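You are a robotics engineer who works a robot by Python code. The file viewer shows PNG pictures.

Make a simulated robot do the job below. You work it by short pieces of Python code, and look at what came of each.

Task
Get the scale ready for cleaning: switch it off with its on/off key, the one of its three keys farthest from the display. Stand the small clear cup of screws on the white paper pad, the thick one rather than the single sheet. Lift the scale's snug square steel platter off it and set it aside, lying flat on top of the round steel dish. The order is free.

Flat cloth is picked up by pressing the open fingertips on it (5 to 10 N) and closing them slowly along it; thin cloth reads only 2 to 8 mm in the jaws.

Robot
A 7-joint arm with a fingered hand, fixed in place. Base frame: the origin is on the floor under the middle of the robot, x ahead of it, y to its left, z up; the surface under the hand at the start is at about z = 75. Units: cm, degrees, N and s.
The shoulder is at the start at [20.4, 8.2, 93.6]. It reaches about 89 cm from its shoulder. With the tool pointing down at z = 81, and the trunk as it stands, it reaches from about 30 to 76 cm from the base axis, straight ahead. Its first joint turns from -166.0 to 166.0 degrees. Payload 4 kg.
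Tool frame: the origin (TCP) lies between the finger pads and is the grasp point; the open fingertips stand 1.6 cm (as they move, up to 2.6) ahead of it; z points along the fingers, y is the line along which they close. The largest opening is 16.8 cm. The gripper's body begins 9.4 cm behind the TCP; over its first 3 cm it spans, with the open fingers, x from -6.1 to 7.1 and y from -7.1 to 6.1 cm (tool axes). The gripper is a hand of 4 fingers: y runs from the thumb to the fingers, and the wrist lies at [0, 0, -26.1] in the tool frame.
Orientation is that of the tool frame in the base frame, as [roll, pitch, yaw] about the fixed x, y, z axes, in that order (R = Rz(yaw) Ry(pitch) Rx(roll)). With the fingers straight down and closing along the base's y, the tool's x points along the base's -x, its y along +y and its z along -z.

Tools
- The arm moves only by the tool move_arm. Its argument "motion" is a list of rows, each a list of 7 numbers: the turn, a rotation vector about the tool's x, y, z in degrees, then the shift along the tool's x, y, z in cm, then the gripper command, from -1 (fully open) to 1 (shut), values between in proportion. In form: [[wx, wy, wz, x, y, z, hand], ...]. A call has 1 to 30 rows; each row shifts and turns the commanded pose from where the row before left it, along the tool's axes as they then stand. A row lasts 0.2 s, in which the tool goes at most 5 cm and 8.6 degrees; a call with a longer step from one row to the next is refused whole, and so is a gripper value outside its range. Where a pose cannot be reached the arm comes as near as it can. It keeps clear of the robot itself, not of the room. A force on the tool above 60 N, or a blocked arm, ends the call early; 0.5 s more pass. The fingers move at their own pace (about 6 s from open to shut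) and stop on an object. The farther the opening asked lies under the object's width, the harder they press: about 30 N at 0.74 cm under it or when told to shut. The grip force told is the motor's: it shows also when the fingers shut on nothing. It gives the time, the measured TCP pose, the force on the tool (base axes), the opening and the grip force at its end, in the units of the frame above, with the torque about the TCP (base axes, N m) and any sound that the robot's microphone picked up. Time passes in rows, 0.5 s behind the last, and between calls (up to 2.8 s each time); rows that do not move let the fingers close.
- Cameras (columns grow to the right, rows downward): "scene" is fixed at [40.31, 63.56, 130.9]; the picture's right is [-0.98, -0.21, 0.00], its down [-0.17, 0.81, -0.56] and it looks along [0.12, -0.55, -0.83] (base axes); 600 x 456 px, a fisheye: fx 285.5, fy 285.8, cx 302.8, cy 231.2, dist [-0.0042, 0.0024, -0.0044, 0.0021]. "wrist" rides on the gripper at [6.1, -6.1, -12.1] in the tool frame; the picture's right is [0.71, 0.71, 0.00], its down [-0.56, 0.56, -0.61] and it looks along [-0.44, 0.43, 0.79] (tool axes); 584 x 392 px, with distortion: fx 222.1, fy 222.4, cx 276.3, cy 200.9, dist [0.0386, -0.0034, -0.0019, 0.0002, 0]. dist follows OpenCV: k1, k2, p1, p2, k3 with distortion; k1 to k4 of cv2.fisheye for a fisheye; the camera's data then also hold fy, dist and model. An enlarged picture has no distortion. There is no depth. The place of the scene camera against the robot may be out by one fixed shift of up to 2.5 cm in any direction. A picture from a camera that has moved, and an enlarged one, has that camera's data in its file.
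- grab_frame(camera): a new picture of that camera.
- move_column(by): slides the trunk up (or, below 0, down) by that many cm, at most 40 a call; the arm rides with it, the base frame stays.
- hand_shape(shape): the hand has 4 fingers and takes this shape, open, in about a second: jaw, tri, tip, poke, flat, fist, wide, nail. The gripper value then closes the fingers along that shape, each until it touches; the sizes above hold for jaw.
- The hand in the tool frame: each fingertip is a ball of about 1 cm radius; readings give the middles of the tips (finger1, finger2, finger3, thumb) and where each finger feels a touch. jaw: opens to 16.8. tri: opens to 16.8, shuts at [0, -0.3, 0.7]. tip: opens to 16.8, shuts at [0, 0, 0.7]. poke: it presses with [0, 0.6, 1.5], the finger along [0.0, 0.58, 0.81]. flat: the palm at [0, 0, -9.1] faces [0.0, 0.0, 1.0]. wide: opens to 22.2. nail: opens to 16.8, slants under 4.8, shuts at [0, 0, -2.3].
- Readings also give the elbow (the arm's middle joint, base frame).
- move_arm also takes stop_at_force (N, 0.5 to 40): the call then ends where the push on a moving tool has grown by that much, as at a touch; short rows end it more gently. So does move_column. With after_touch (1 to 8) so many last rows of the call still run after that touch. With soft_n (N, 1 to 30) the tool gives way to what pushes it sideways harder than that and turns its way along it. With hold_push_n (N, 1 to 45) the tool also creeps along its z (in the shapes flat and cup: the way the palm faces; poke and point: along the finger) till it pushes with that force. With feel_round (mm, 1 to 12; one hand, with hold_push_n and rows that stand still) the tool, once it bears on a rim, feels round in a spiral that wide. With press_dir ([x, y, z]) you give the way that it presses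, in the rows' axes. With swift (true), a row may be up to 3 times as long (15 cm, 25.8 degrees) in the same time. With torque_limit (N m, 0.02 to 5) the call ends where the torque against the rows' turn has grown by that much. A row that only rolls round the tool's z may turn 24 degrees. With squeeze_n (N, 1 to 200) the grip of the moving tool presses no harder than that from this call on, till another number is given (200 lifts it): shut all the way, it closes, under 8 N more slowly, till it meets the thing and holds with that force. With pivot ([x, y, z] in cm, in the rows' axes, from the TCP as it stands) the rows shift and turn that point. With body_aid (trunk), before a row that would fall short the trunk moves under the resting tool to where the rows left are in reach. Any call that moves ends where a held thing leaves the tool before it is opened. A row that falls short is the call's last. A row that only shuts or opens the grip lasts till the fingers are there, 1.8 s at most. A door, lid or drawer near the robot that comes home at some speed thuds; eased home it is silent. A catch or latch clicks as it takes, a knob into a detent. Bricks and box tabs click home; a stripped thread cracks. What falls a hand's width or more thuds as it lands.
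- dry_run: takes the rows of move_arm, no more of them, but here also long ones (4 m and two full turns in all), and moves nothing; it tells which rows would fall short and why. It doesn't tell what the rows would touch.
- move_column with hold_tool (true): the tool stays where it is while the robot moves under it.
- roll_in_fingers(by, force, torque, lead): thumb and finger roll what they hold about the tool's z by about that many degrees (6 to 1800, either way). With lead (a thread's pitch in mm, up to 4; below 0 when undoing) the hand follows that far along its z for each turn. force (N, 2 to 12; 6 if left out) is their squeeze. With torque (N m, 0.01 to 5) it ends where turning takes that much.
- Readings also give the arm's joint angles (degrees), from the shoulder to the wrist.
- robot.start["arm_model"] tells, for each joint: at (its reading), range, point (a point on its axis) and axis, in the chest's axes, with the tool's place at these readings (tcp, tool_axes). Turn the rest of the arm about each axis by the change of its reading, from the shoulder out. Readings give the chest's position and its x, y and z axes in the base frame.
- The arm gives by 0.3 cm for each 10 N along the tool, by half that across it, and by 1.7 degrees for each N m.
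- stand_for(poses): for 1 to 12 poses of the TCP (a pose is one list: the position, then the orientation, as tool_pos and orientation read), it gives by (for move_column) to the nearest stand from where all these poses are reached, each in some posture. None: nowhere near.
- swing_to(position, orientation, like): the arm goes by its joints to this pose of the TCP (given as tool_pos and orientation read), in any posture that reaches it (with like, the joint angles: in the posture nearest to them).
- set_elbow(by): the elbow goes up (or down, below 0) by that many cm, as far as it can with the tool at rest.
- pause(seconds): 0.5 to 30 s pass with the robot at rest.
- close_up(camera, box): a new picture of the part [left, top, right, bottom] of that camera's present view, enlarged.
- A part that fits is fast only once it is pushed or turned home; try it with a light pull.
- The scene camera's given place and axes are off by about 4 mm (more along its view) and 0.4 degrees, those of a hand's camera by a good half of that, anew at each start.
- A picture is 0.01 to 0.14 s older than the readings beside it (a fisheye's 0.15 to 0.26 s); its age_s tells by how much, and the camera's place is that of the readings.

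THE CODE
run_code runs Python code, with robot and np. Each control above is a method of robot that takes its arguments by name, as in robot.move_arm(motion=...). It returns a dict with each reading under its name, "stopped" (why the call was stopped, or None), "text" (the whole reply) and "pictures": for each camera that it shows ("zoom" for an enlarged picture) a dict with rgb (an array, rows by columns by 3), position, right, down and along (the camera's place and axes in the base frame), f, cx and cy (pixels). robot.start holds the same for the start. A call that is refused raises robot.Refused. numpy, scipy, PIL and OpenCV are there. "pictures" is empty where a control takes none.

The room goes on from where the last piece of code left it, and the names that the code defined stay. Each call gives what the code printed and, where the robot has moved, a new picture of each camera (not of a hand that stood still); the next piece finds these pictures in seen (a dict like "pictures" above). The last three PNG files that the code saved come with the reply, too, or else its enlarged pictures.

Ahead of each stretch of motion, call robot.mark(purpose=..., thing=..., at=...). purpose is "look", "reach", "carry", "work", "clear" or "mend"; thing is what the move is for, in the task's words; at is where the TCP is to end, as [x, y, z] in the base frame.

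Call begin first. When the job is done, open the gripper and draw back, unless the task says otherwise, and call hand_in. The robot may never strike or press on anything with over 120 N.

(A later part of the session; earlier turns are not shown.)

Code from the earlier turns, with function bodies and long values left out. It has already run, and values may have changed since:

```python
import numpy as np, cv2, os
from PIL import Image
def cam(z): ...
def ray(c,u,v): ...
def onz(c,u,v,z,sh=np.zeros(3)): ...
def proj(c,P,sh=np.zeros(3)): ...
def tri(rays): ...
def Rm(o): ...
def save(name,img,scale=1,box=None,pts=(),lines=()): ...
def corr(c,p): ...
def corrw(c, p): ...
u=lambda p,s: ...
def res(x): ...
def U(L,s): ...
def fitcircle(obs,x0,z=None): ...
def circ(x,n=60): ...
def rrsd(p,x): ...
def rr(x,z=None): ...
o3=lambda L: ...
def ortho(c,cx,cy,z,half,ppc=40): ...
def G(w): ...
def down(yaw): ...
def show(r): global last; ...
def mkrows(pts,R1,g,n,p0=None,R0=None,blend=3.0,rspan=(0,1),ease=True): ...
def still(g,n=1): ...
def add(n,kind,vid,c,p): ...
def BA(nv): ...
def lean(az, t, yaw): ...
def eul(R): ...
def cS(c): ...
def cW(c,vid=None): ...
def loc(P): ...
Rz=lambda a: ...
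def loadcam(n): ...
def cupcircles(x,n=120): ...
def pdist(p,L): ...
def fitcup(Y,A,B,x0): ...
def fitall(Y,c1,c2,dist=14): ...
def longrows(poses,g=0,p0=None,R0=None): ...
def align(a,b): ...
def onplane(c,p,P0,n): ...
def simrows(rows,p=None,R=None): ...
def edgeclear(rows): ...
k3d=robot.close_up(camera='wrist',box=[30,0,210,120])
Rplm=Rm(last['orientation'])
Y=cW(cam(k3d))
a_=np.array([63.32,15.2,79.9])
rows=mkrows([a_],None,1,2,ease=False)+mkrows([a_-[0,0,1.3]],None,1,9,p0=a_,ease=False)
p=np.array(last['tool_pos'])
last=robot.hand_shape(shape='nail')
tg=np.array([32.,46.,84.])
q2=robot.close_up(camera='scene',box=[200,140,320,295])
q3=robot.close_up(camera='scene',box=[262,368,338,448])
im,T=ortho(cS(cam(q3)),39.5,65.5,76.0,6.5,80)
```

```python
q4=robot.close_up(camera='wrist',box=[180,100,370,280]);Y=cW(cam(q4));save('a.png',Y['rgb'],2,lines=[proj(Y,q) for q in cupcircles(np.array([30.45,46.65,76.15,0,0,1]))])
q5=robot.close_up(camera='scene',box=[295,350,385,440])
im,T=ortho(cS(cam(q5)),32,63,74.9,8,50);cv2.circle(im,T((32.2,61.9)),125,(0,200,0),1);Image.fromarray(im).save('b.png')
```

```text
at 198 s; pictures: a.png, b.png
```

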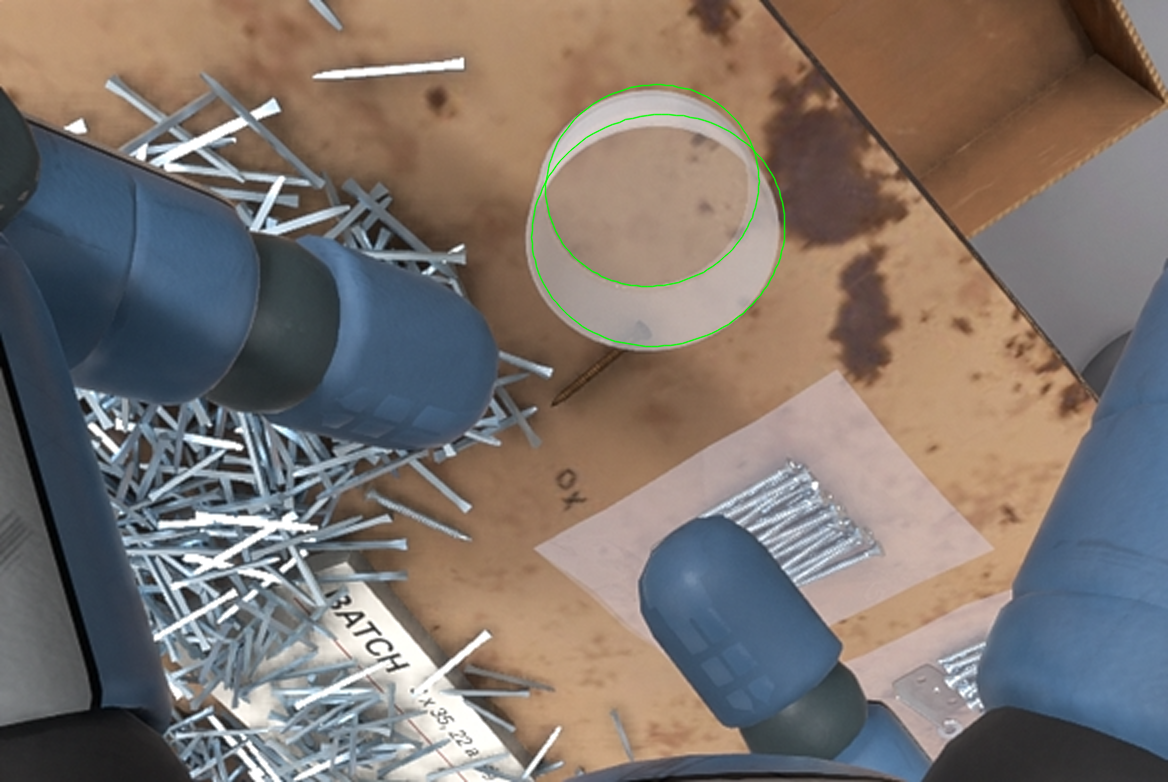

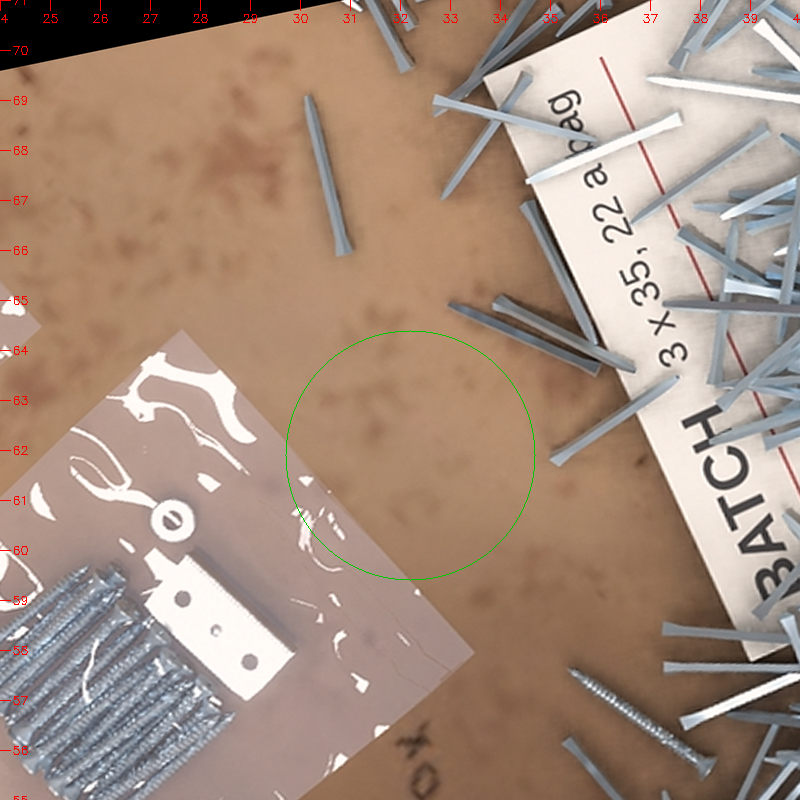

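```python
def brief(r):
    global last; last=r
    print(r['clock'],r['tool_pos'],r['orientation'],'F',r.get('mean force',r['ft_force']),'w',r['gripper_width'],'ff',r['finger_force'],'tips',r['fingertips'],'touch',r.get('touch'),'stopped',r['stopped'],[l for l in r['text'].split('\n') if 'heard' in l or 'short' in l]);return r
def fl(v): return [float(x) for x in v]
tg=np.array([30.55,46.75,77.42])
robot.mark(purpose='mend',thing='small clear cup of screws',at=fl(tg))
last=robot.hand_shape(shape='jaw')
brief(robot.move_arm(motion=mkrows([tg+[0,0,5]],down(80),G(6.8),10)))
r=brief(robot.move_arm(motion=mkrows([tg],down(80),G(6.8),8),stop_at_force=5))
r=brief(robot.move_arm(motion=still(1,2),squeeze_n=4));assert 4.2<r['gripper_width']<5.6
p=np.array(last['tool_pos']);tg=np.array([32.0,61.8,p[2]])
robot.mark(purpose='mend',thing='small clear cup of screws',at=fl(tg))
brief(robot.move_arm(motion=mkrows([p+[0,0,4],tg+[0,0,4],tg+[0,0,1.0]],down(78),1,13,blend=2)))
q4=robot.close_up(camera='wrist',box=[170,80,380,270]);save('a.png',cam(q4)['rgb'],2)
```

```text
201.3 [30.48, 46.64, 82.26] [179.8, 0.0, -100.0] F [0.2, 0.4, 0.3] w 6.92 ff 0.0 tips [[4.27, -0.01, 0.63], [-0.03, 4.36, 0.6], [-4.3, -0.09, 0.66], [0.0, -4.29, 0.6]] touch None stopped None []
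204.1 [30.61, 46.65, 77.57] [-179.7, 0.1, -100.2] F [0.5, 0.0, 0.0] w 7.0 ff 0.1 tips [[4.27, -0.01, 0.63], [-0.03, 4.36, 0.6], [-4.3, -0.09, 0.66], [0.0, -4.29, 0.6]] touch None stopped None []
205.8 [30.62, 46.69, 77.59] [-179.7, 0.1, -100.2] F [-0.04, 0.01, 0.11] w 4.97 ff 4.3 tips [[3.44, 0.01, 0.58], [0.03, 3.44, 0.71], [-3.39, -0.03, 0.64], [0.04, -3.46, 0.59]] touch [[2.58, -0.11, 0.56], [-0.04, 2.56, 0.6], [-2.68, 0.09, 0.61], [0.01, -2.58, 0.63]] stopped None []
209.0 [31.94, 61.78, 78.5] [179.6, 0.0, -101.6] F [-0.4, -0.6, 0.0] w 4.98 ff 4.2 tips [[3.44, 0.01, 0.58], [0.03, 3.44, 0.71], [-3.39, -0.03, 0.64], [0.04, -3.46, 0.59]] touch [[2.57, -0.11, 0.63], [-0.03, 2.6, 0.63], [-2.66, 0.15, 0.55], [-0.02, -2.63, 0.64]] stopped None []
at 209 s; pictures: scene, wrist, a.png
```

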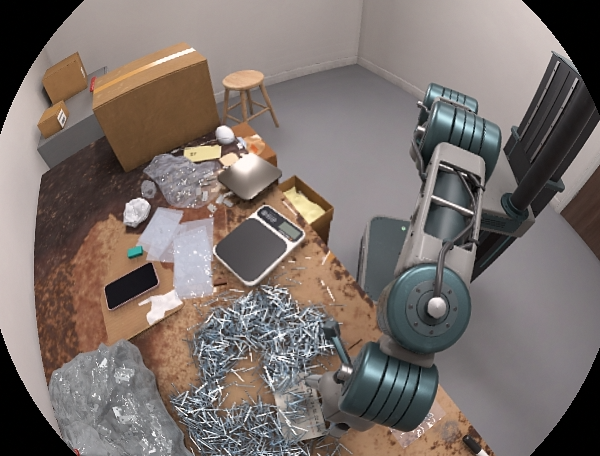

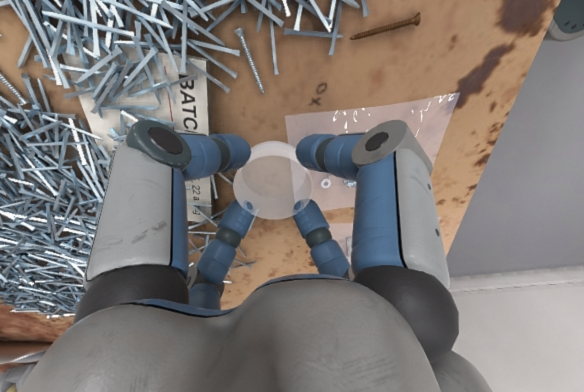

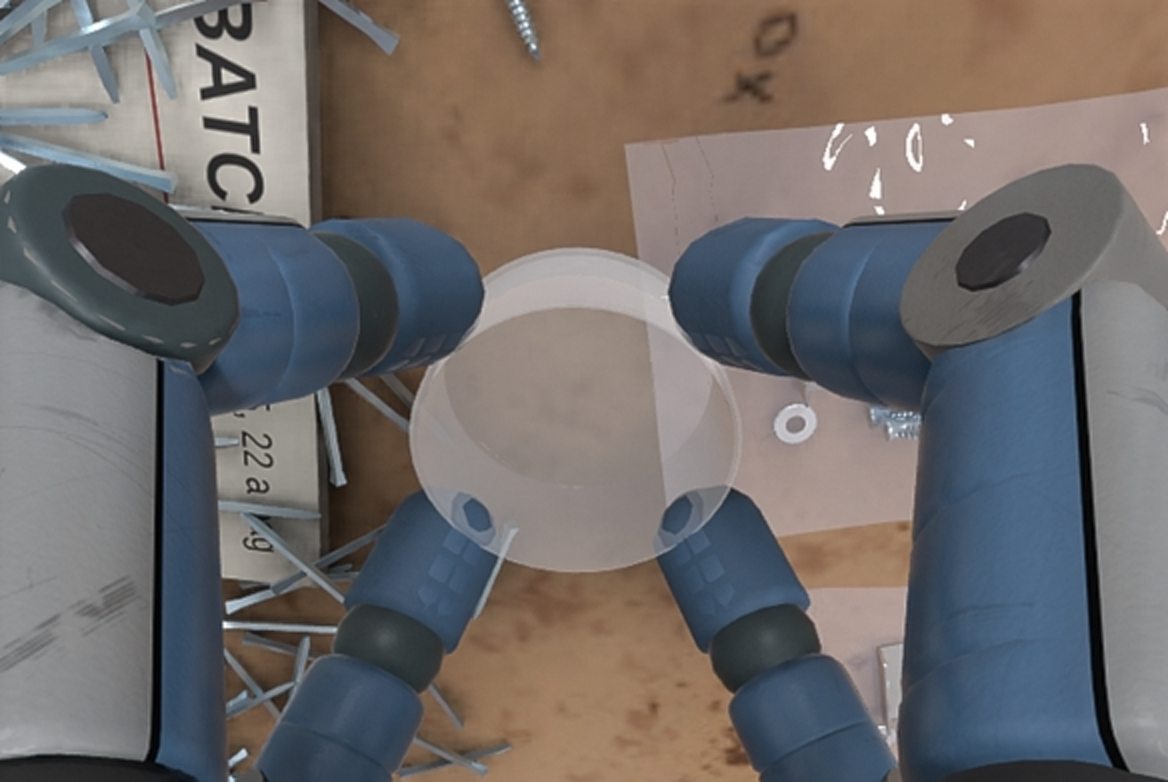

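```python
r=brief(robot.move_arm(motion=mkrows([[32.0,61.8,77.55]],None,1,5,ease=False),stop_at_force=2.5))
assert r['tool_pos'][2]<77.8
p=np.array(last['tool_pos']);CUP=p.copy()
Rq=lean(62,4.5,90);tg=np.array([39.9,65.1,80.0])
robot.mark(purpose='mend',thing='spilled screws of the cup',at=fl(tg))
rows=still(G(6.3),1)+mkrows([p+[0,0,3.5],tg+[0,0,1.5],tg],Rq,lambda t:G(6.3) if t<.35 else G(4.9),12,blend=1.5,rspan=(.2,.8))
print(robot.dry_run(motion=rows+longrows([(tg-[0,0,2.3],Rq)],0,tg,Rq))['text'])
brief(robot.move_arm(motion=rows))
def tipsw(r=None):
    r=r or last;return np.array(r['tool_pos'])+np.array(r['fingertips'])@Rm(r['orientation']).T
q4=robot.close_up(camera='wrist',box=[170,80,380,270]);Y=cW(cam(q4));save('a.png',Y['rgb'],2,lines=[proj(Y,circ([t[0],t[1],.5,75.8])) for t in tipsw()]);print(tipsw(),last['joint angles'])
```

```text
213.8 [32.13, 61.83, 77.48] [179.6, 0.0, -101.6] F [0.0, -0.1, 0.2] w 4.98 ff 3.7 tips [[3.44, 0.01, 0.58], [0.03, 3.44, 0.71], [-3.39, -0.03, 0.64], [0.04, -3.46, 0.59]] touch [[2.59, -0.11, 0.48], [0.06, 2.67, 0.6], [-2.69, 0.06, 0.62], [-0.02, -2.54, 0.5]] stopped None []
every row is in reach
fingertips at the last pose, as now bent (base frame): [[39.8, 61.7, 77.0], [36.5, 65.1, 77.0], [39.9, 68.5, 77.3], [43.2, 65.1, 77.3]]
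217.8 [39.83, 65.1, 80.0] [-177.5, 3.9, -90.0] F [0.3, -0.2, 0.3] w 4.92 ff 0.1 tips [[3.44, 0.01, 0.58], [0.03, 3.44, 0.71], [-3.25, 0.0, 0.63], [0.02, -3.36, 0.67]] touch None stopped None []
[[39.85 61.71 79.19]
 [36.42 65.13 79.14]
 [39.86 68.39 79.59]
 [43.22 65.12 79.48]] [-53.1, -12.9, 73.0, 23.6, 3.4, 78.8, -117.3]
at 218 s; pictures: scene, wrist, a.png
```

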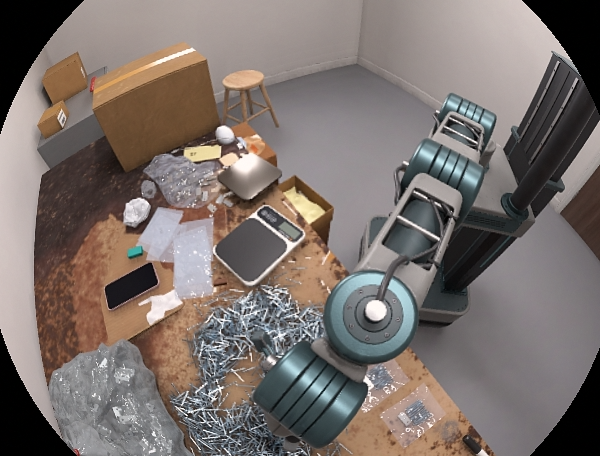

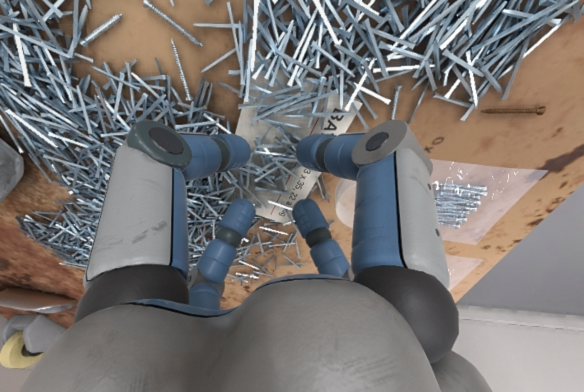

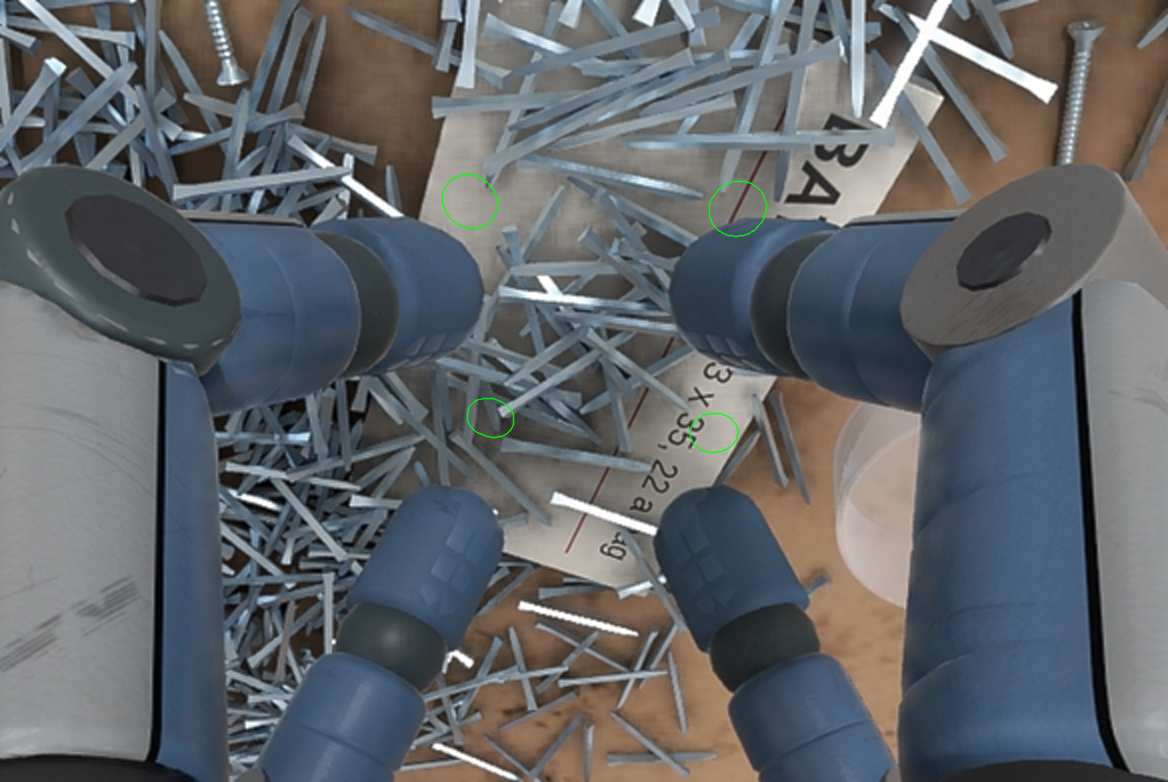

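```python
def wz(name='a.png',box=(190,100,360,250),s=1.5,**k):
    q=robot.close_up(camera='wrist',box=list(box));Y=cW(cam(q));save(name,Y['rgb'],s,**k);return Y
g=G(4.9);a_=np.array([39.95,65.15,78.4])
robot.mark(purpose='mend',thing='spilled screws of the cup',at=[39.95,65.15,77.8])
r=brief(robot.move_arm(motion=mkrows([a_],None,g,4,ease=False)+mkrows([a_-[0,0,.8]],None,g,8,p0=a_,ease=False),stop_at_force=2.5))
wz('a.png')
p=np.array(last['tool_pos'])
r=brief(robot.move_arm(motion=mkrows([p-[0,0,.1]],None,1,12,ease=False)+still(1,3),squeeze_n=5))
wz('b.png');print(tipsw())
```

```text
221.3 [39.95, 65.05, 77.83] [-177.5, 3.9, -90.1] F [-1.4, -0.3, 2.3] w 4.89 ff 0.1 tips [[3.44, 0.01, 0.58], [0.03, 3.44, 0.71], [-3.25, 0.0, 0.63], [0.02, -3.36, 0.67]] touch [[3.55, 0.67, 1.7], None, None, None] stopped stopped in row 12: the force on the tool changed by as much as was asked; the commanded pose now lies on the row's line, as far along as the tool got []
227.2 [39.88, 65.15, 78.27] [-177.5, 4.0, -90.0] F [-0.06, -0.27, 6.7] w 0.35 ff 5.0 tips [[1.67, -0.04, 0.65], [0.0, 0.95, 0.74], [-1.33, -0.04, 0.49], [0.07, -0.64, 0.63]] touch None stopped None []
[[39.95 63.53 77.51]
 [38.96 65.2  77.49]
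 [39.94 66.51 77.88]
 [40.55 65.12 77.67]]
at 227 s; pictures: scene, wrist, a.png, b.png
```

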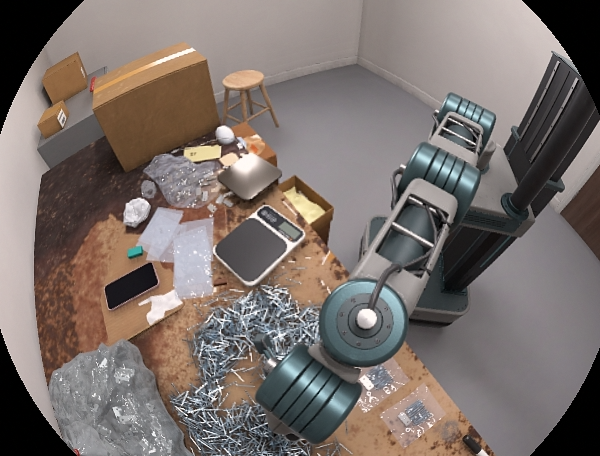

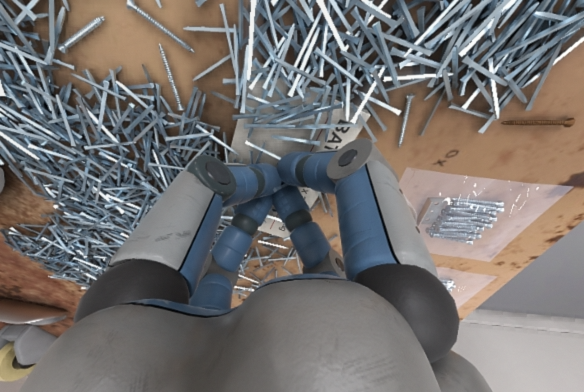

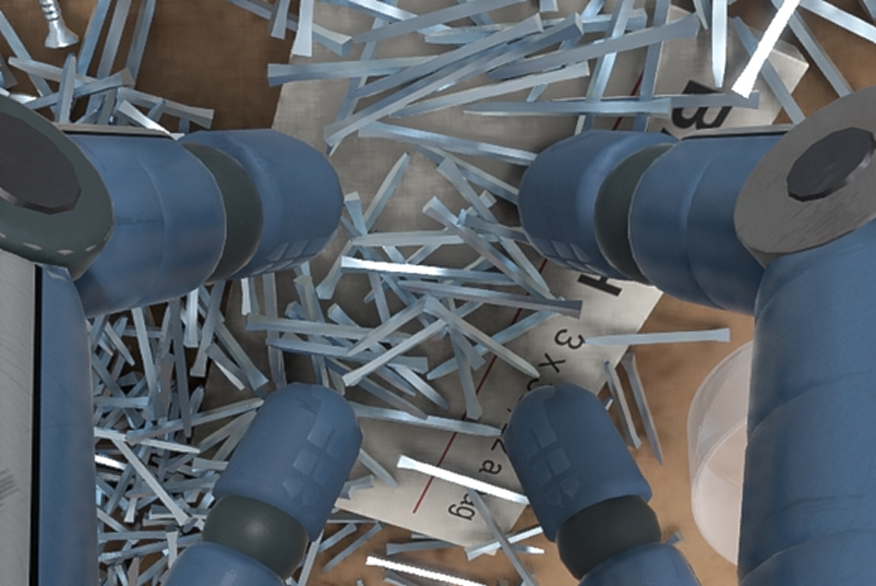

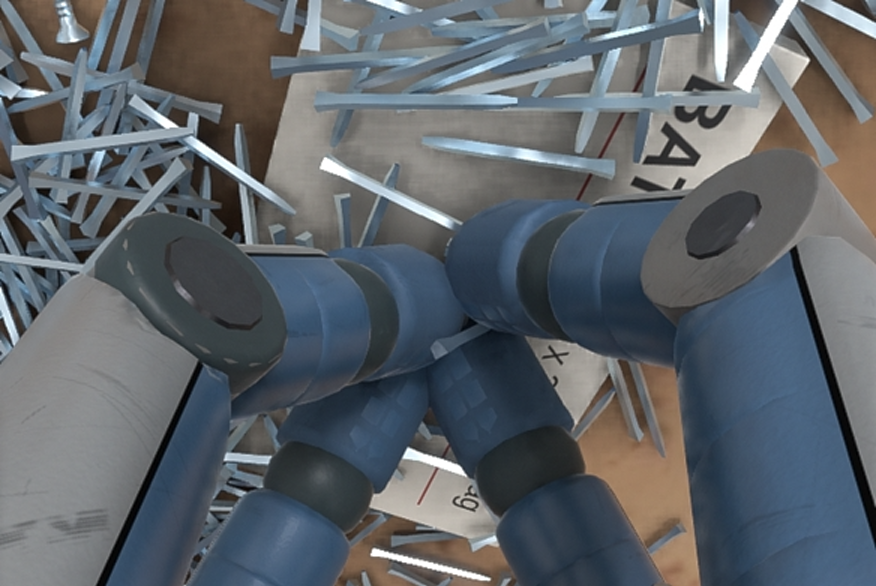

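```python
p=np.array(last['tool_pos'])
robot.mark(purpose='mend',thing='spilled screws of the cup',at=fl(p+[0,0,4]))
r=brief(robot.move_arm(motion=mkrows([p+[0,0,4.4]],None,1,8)+still(1,3)))
wz('a.png',s=2);
```

```text
230.1 [39.96, 65.1, 82.26] [-177.5, 3.9, -90.0] F [0.05, -0.13, 0.98] w 0.33 ff 4.8 tips [[1.67, -0.04, 0.65], [0.0, 0.95, 0.74], [-1.4, 0.03, 0.53], [-0.05, -0.51, 0.63]] touch None stopped None []
at 230 s; pictures: scene, wrist, a.png
```

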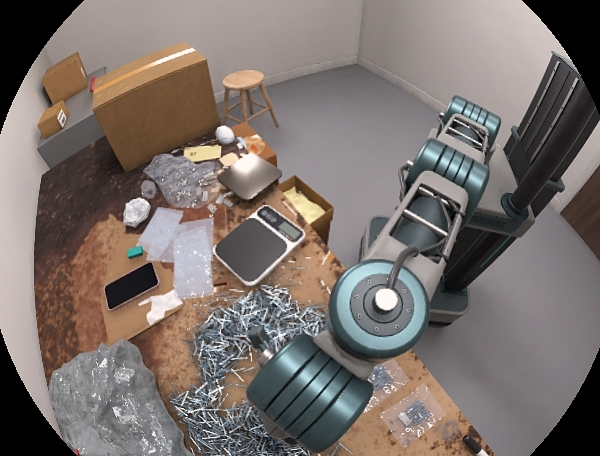

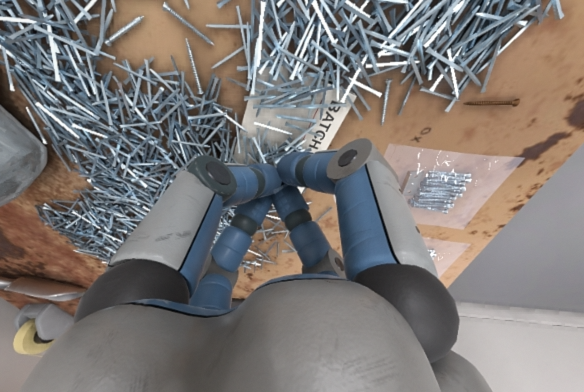

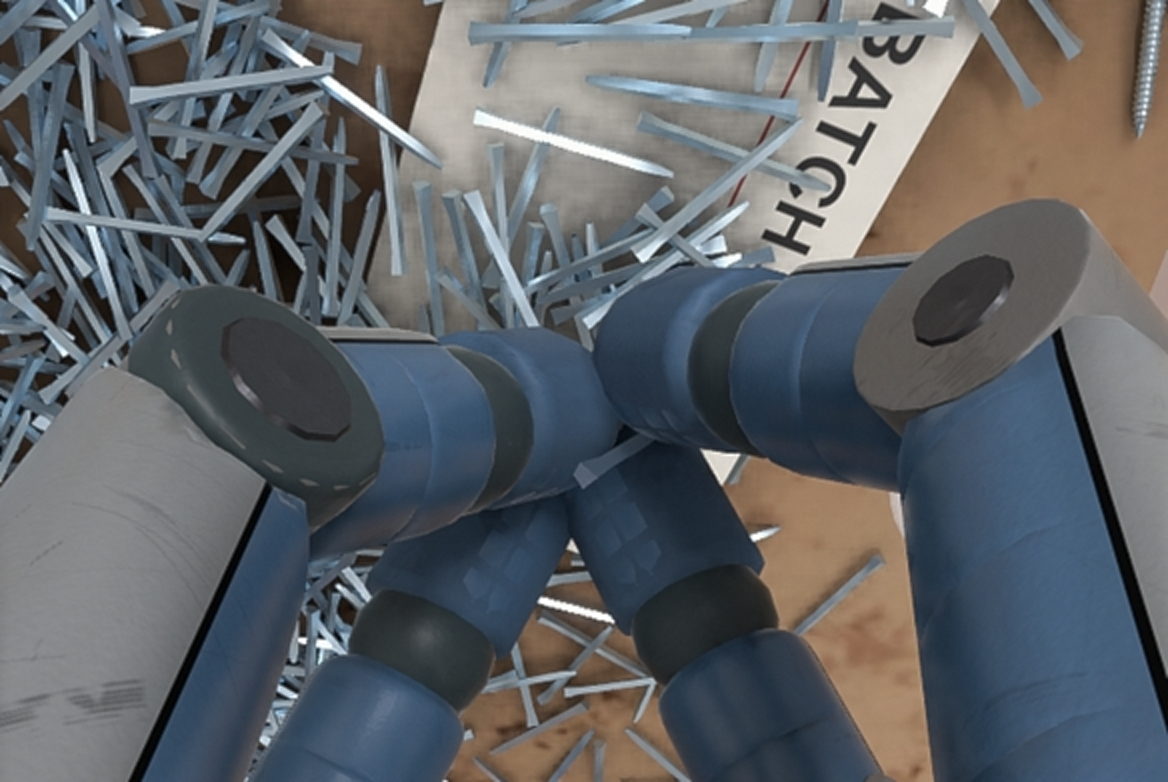

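```python
def pile(name='b.png',cx=37,cy=64.5,half=8.5,ppc=55,z=76.0,box=(262,362,358,452),marks=()):
    q=robot.close_up(camera='scene',box=list(box));im,T=ortho(cS(cam(q)),cx,cy,z,half,ppc)
    for m in marks: cv2.circle(im,T(m),int(m[2]*ppc),(0,200,0),1)
    Image.fromarray(im).save(name);return cS(cam(q))
tg=np.array([32.15,62.1,81.3])
robot.mark(purpose='mend',thing='spilled screws of the cup',at=fl(tg))
r=brief(robot.move_arm(motion=mkrows([tg+[0,0,1],tg],None,1,8,blend=1)))
wz('a.png');pile();
```

```text
232.8 [31.98, 62.15, 81.17] [-177.5, 3.9, -90.0] F [-0.1, -0.3, 1.2] w 0.33 ff 5.2 tips [[1.67, -0.04, 0.65], [0.0, 0.95, 0.74], [-1.4, 0.03, 0.53], [-0.05, -0.51, 0.63]] touch None stopped None []
at 234 s; pictures: scene, wrist, a.png, b.png
```

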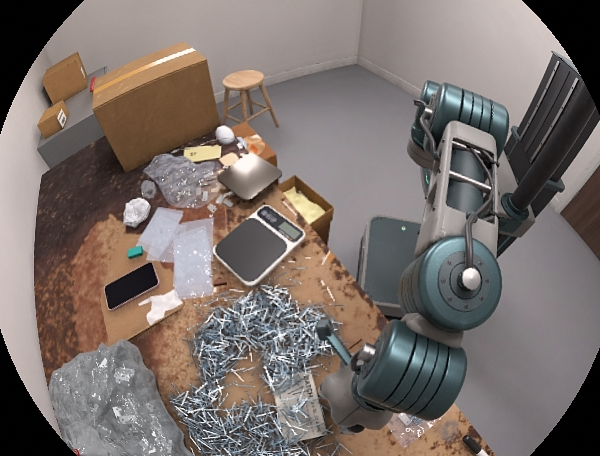

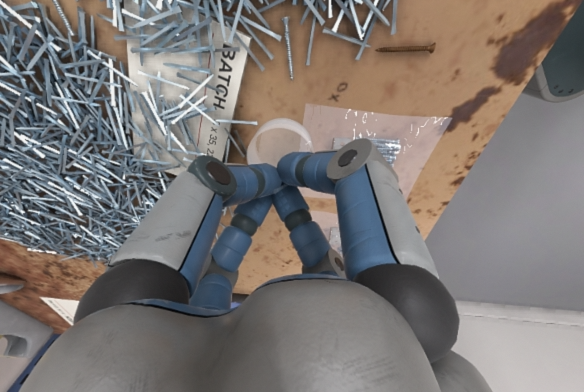

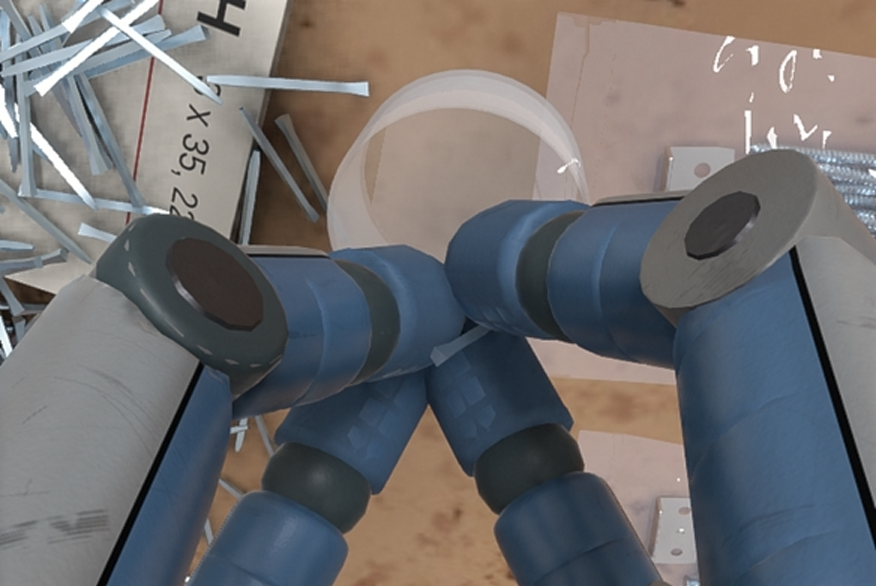

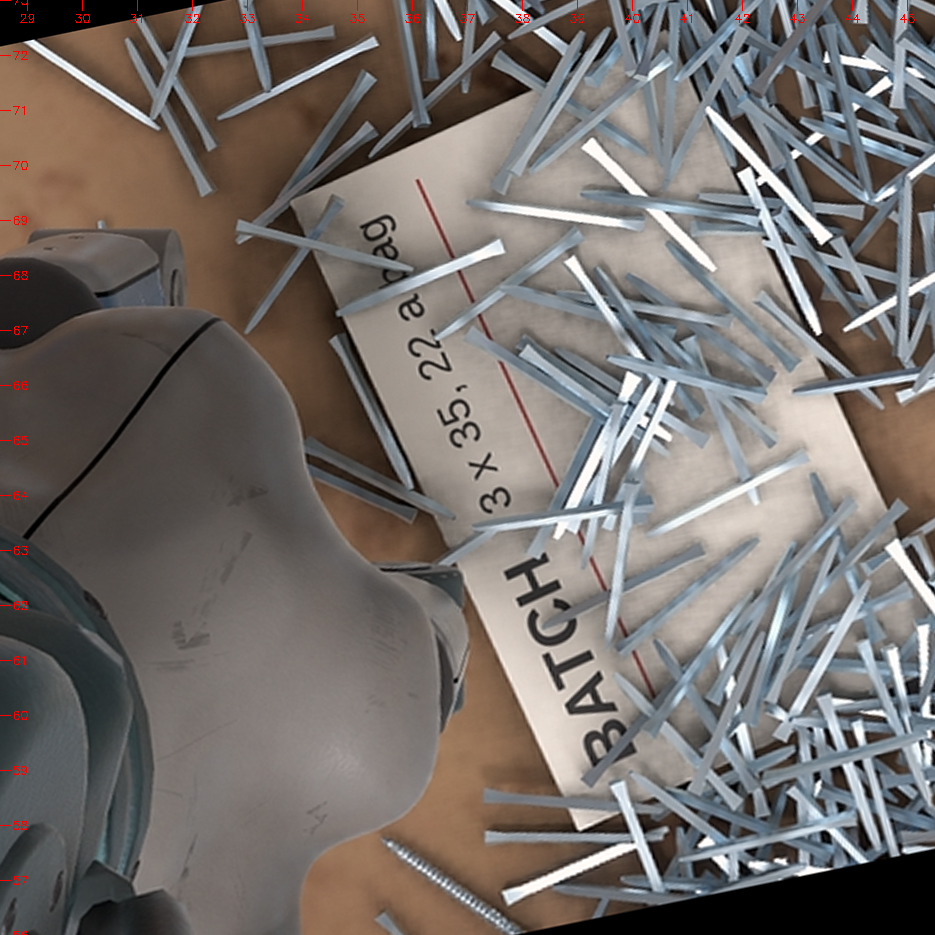

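```python
tg=np.array([32.15,62.2,79.6])
robot.mark(purpose='mend',thing='spilled screws of the cup',at=fl(tg))
r=brief(robot.move_arm(motion=mkrows([tg],None,1,4)+still(G(2.5),5)))
wz('a.png');
```

```text
236.4 [32.49, 62.24, 79.67] [-177.5, 3.9, -90.0] F [-0.09, 0.25, 0.14] w 2.58 ff 0.0 tips [[2.2, -0.03, 0.61], [0.01, 2.2, 0.55], [-2.22, 0.05, 0.67], [0.03, -2.2, 0.61]] touch None stopped None []
at 236 s; pictures: scene, wrist, a.png
```

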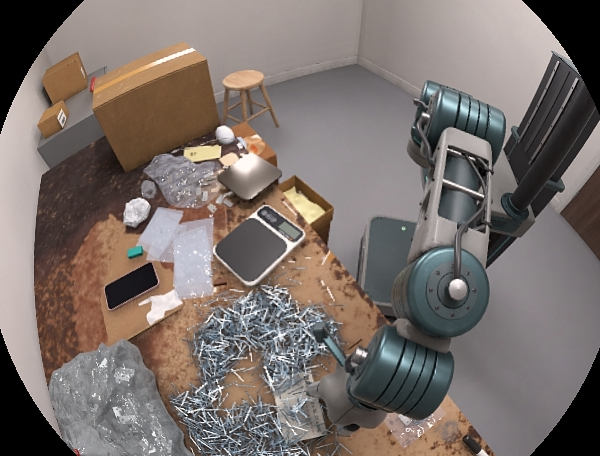

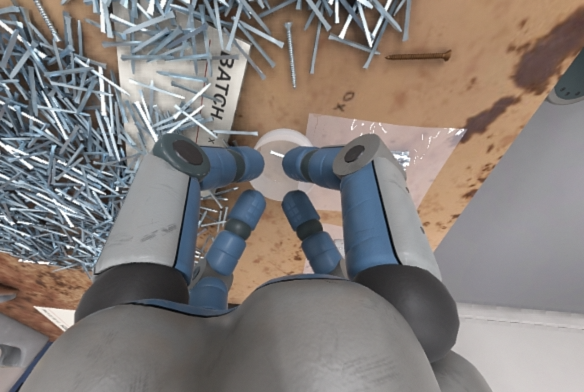

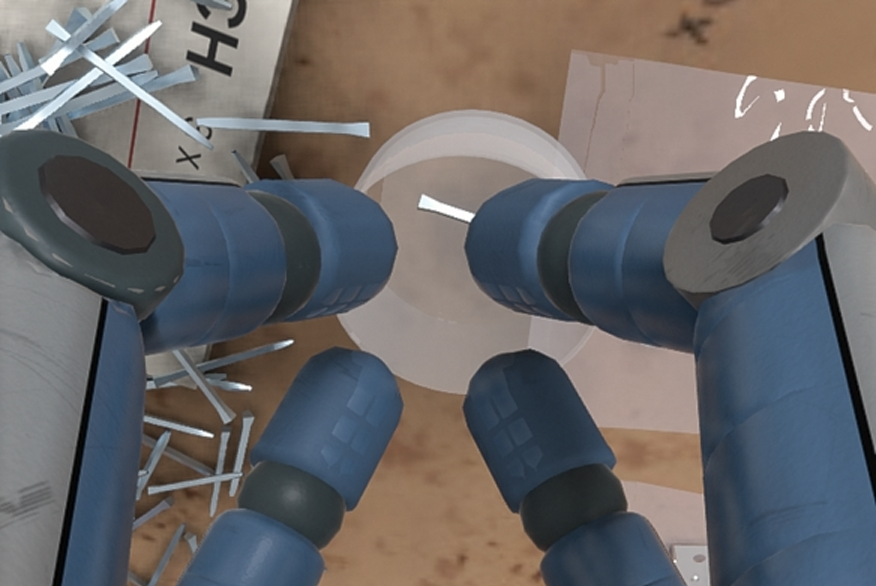

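```python
p=np.array(last['tool_pos']);Rn=lean(66,4.5,-20)
c0=np.array([38.3,66.2,75.9]);tg=c0+[0,0,2.6]+1.2*Rn[:,2]
robot.mark(purpose='mend',thing='spilled screws of the cup',at=fl(tg))
last=robot.move_arm(motion=mkrows([p+[0,0,3.5]],None,G(2.5),4))
last=robot.hand_shape(shape='nail')
rows=mkrows([[35,63,83]],Rn,G(1.8),26)
print(robot.dry_run(motion=rows+longrows([(tg,Rn),(tg-[0,0,2.8],Rn)],0,[35,63,83],Rn))['text'])
brief(robot.move_arm(motion=rows))
brief(robot.move_arm(motion=mkrows([tg+[0,0,2],tg],Rn,G(1.8),8,blend=2)))
T_=tipsw();print(T_,last['joint angles'])
q=robot.close_up(camera='wrist',box=[180,130,370,290]);Y=cW(cam(q));save('a.png',Y['rgb'],2,lines=[proj(Y,circ([t[0],t[1],.3,75.8])) for t in T_[[1,3]]])
```

```text
every row is in reach
fingertips at the last pose, as now bent (base frame): [[27.7, 70.1, 74.8], [41.5, 74.9, 74.5], [49.0, 62.3, 75.0], [35.2, 57.6, 73.1]]
244.2 [34.97, 62.99, 83.0] [175.7, 0.4, 160.2] F [-0.9, 0.6, -0.1] w 1.84 ff 0.1 tips [[12.37, -0.04, -1.26], [0.06, 1.75, -2.42], [-12.41, -0.07, -1.28], [-0.04, -1.91, -2.4]] touch None stopped None []
246.3 [38.24, 66.26, 77.16] [175.4, 0.1, 159.7] F [-0.3, -0.6, 0.3] w 1.84 ff 0.0 tips [[12.37, -0.04, -1.26], [0.06, 1.75, -2.42], [-12.41, -0.07, -1.28], [-0.04, -1.91, -2.4]] touch None stopped None []
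[[26.59 70.42 78.39]
 [38.72 67.74 79.71]
 [49.82 61.79 78.45]
 [37.55 64.28 79.4 ]] [-56.0, -10.1, 76.4, 22.6, -1.2, 76.5, -2.5]
at 246 s; pictures: scene, wrist, a.png
```

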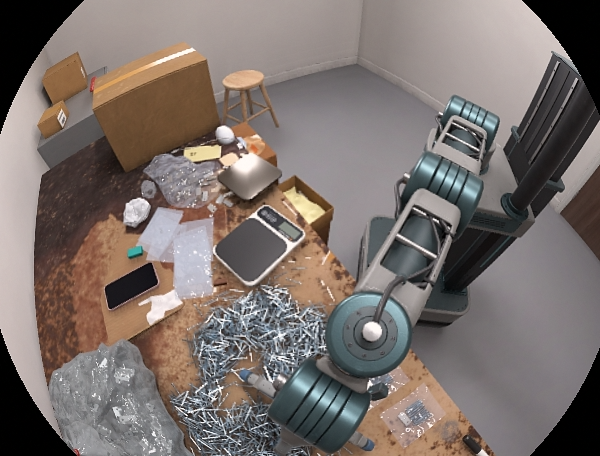

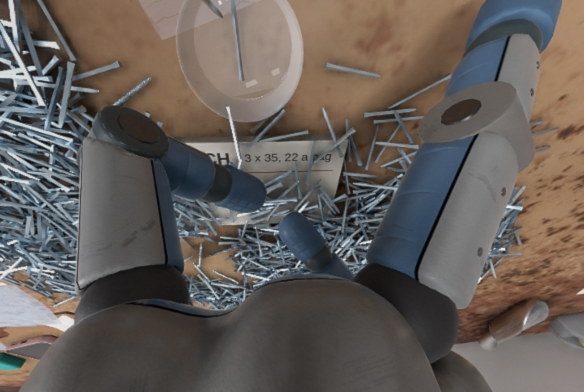

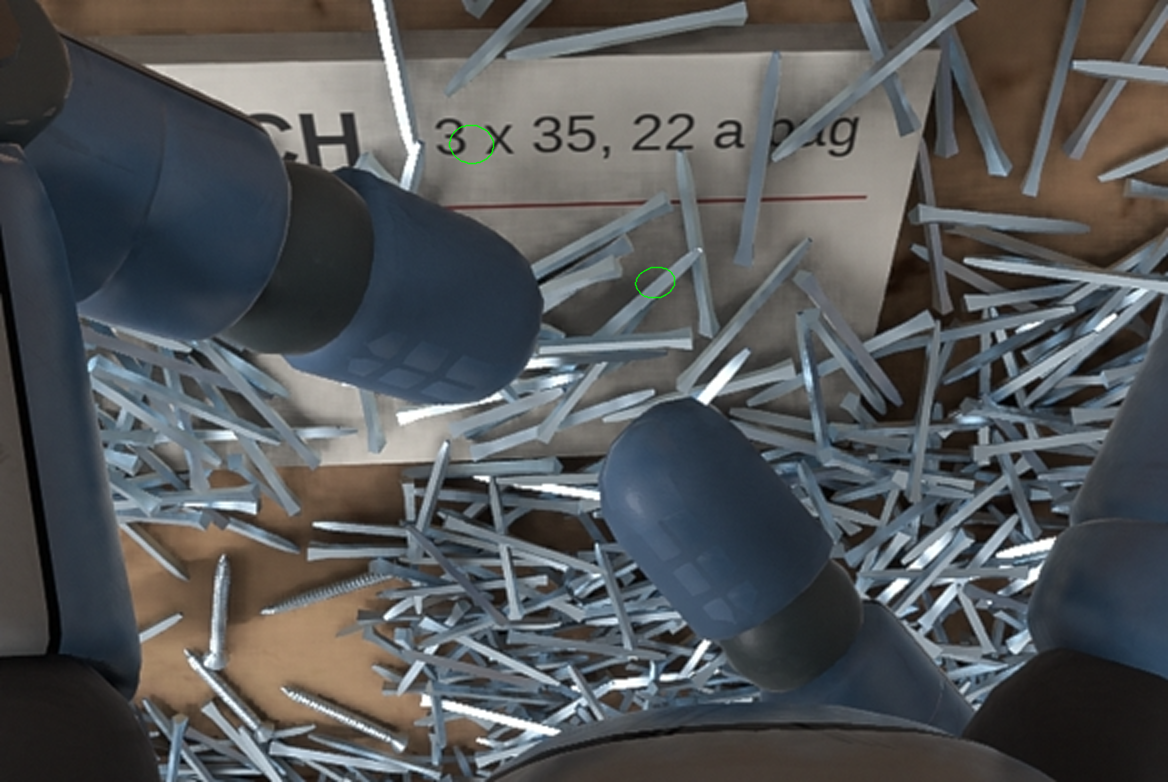

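```python
g=G(1.8);p=np.array(last['tool_pos']);a_=np.array([38.5,66.25,75.4])
robot.mark(purpose='mend',thing='spilled screws of the cup',at=[38.5,66.25,74.7])
r=brief(robot.move_arm(motion=mkrows([a_],None,g,4,ease=False)+mkrows([a_-[0,0,1.1]],None,g,9,p0=a_,ease=False),stop_at_force=3))
print(tipsw());wz('a.png',box=(180,130,370,290));
```

```text
249.6 [38.6, 66.25, 74.87] [175.3, 0.0, 159.8] F [0.0, -0.7, 3.3] w 1.77 ff 0.1 tips [[12.37, -0.04, -1.26], [0.06, 1.75, -2.42], [-12.41, -0.07, -1.28], [-0.02, -1.89, -2.27]] touch None stopped stopped in row 13: the force on the tool changed by as much as was asked; the commanded pose now lies on the row's line, as far along as the tool got []
[[26.94 70.39 76.12]
 [39.08 67.72 77.43]
 [50.19 61.8  76.14]
 [37.9  64.3  76.98]]
at 250 s; pictures: scene, wrist, a.png
```

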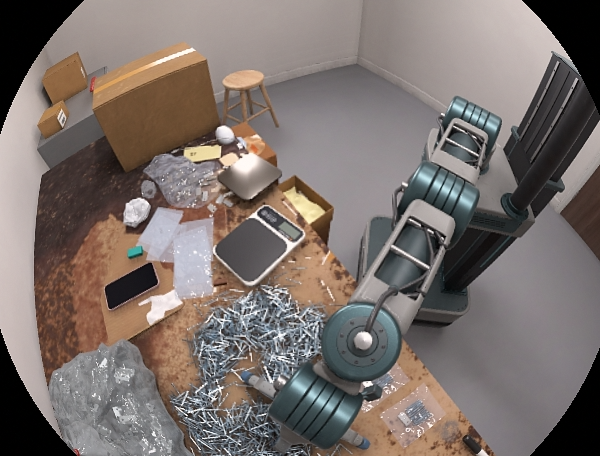

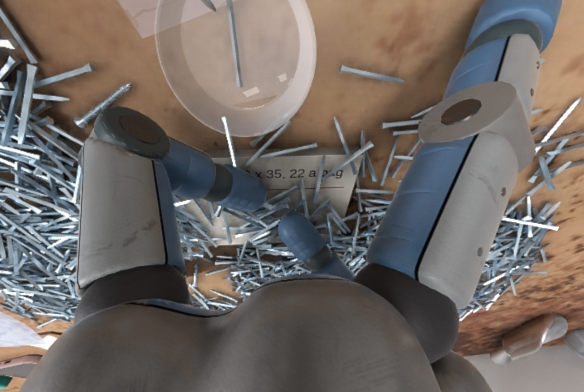

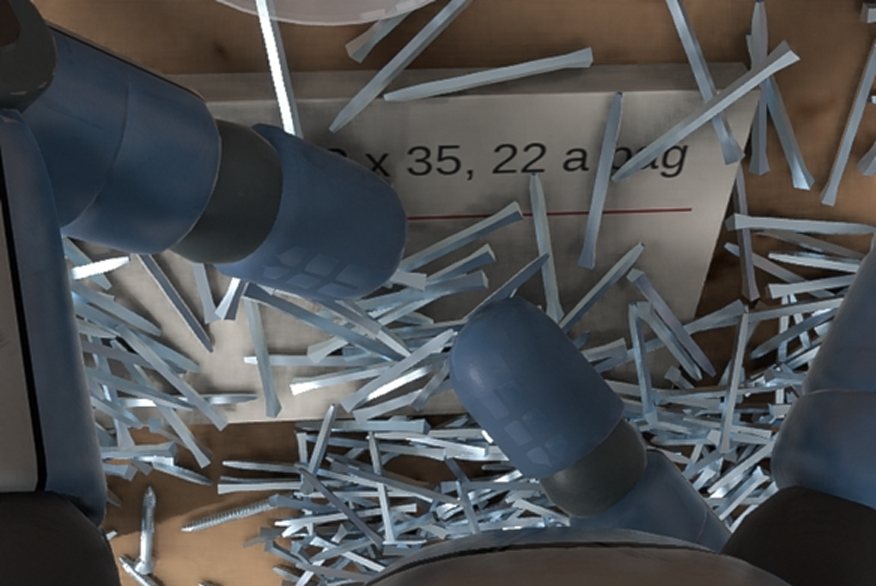

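```python
robot.mark(purpose='mend',thing='spilled screws of the cup',at=[38.6,66.25,79])
r=brief(robot.move_arm(motion=still(1,3),squeeze_n=5,hold_push_n=3));print(tipsw());wz('a.png',box=(180,130,370,290))
p=np.array(last['tool_pos'])
r=brief(robot.move_arm(motion=mkrows([p+[0,0,4.4]],None,1,7)+still(1,2)));wz('b.png',box=(180,130,370,290));
```

```text
252.0 [38.72, 66.25, 75.0] [175.2, 0.1, 159.8] F [0.0, -0.37, 4.2] w 0.0 ff 4.7 tips [[11.83, -0.01, -0.77], [0.01, 0.74, -2.37], [-11.65, 0.06, -0.73], [-0.03, -0.59, -2.43]] touch [[11.78, -0.06, 0.03], None, [-11.66, -0.07, 0.09], None] stopped None []
[[27.59 70.27 75.75]
 [38.89 66.76 77.42]
 [49.65 62.23 75.75]
 [38.47 65.5  77.37]]
254.6 [38.59, 66.16, 79.15] [175.4, 0.0, 159.6] F [-0.3, 0.49, -0.18] w 0.0 ff 5.1 tips [[10.13, 0.0, 0.32], [0.02, 0.8, -2.3], [-10.23, -0.04, 0.32], [-0.04, -0.55, -2.37]] touch None stopped None []
at 255 s; pictures: scene, wrist, a.png, b.png
```

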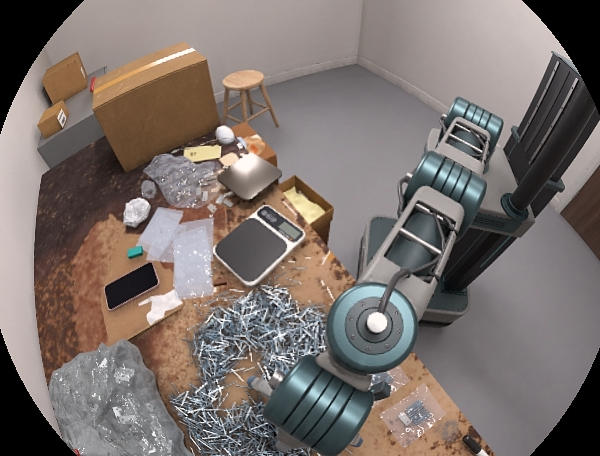

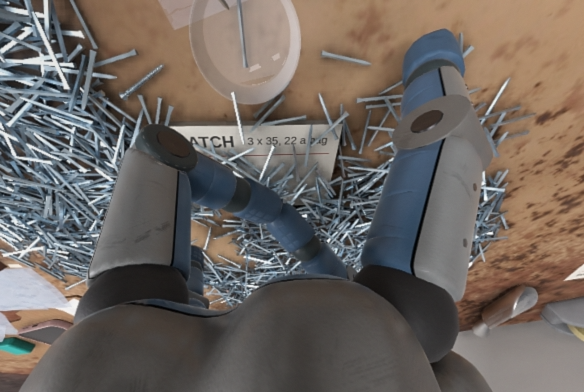

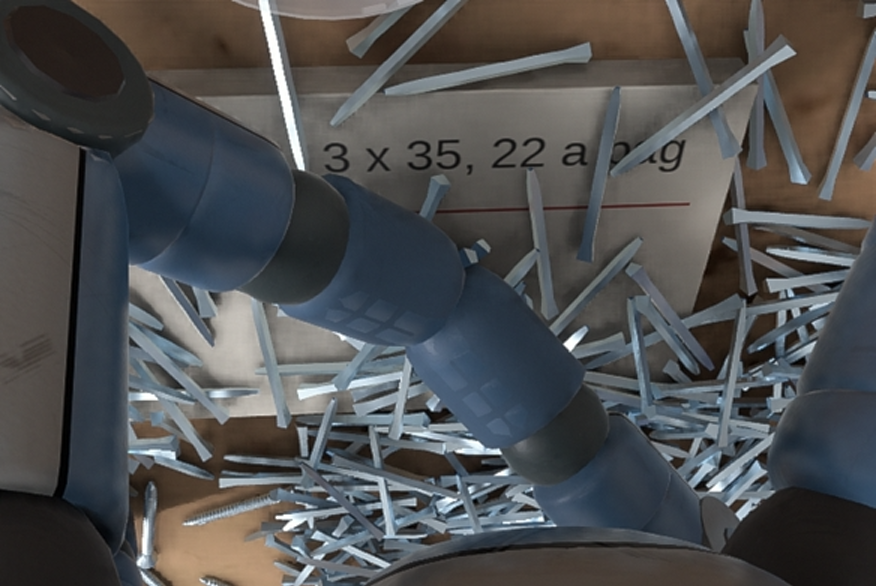

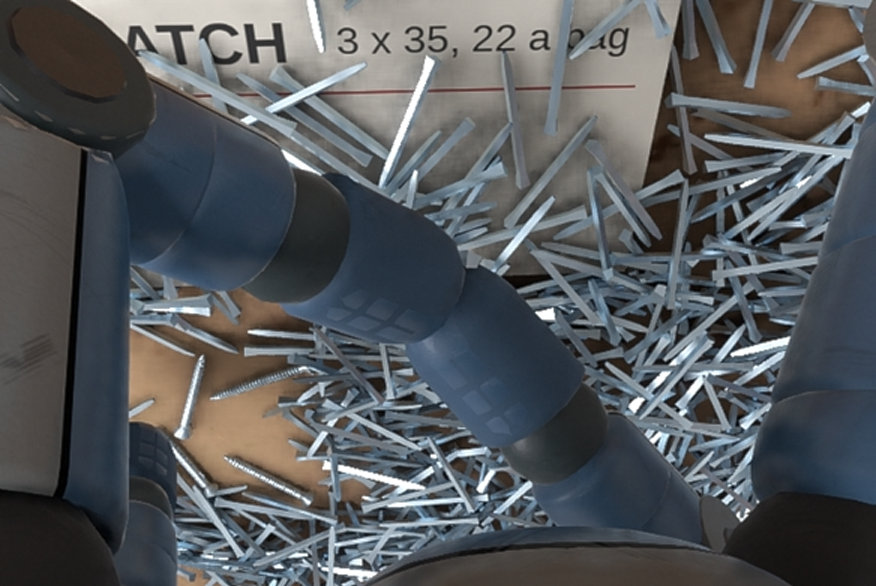

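```python
robot.mark(purpose='mend',thing='spilled screws of the cup',at=last['tool_pos'])
r=brief(robot.move_arm(motion=still(G(4.4),2)))
def wortho(name='a.png',cx=39.5,cy=65,half=5.5,ppc=85,z=75.95,marks=(),lines=()):
    Wc=cW(robot.grab_frame(camera='wrist')['pictures']['wrist'])
    q=proj(Wc,np.array([[cx+a*half*.8,cy+b*half*.8,z] for a in(-1,1) for b in(-1,1)]))
    box=[int(max(q[:,0].min(),0)),int(max(q[:,1].min(),0)),int(min(q[:,0].max(),583)),int(min(q[:,1].max(),391))]
    Y=cW(cam(robot.close_up(camera='wrist',box=box)));im,T=ortho(Y,cx,cy,z,half,ppc)
    for m in marks: cv2.circle(im,T(m),int(m[2]*ppc),(0,200,0),1)
    Image.fromarray(im).save(name);return Y
wortho()
```

```text
256.4 [38.6, 66.17, 79.14] [175.4, 0.0, 159.6] F [0.04, -0.06, 0.24] w 4.41 ff 0.1 tips [[12.36, 0.02, -1.37], [0.0, 3.02, -2.35], [-12.4, 0.0, -1.26], [0.08, -3.15, -2.33]] touch None stopped None []
at 256 s; pictures: scene, wrist, a.png
```

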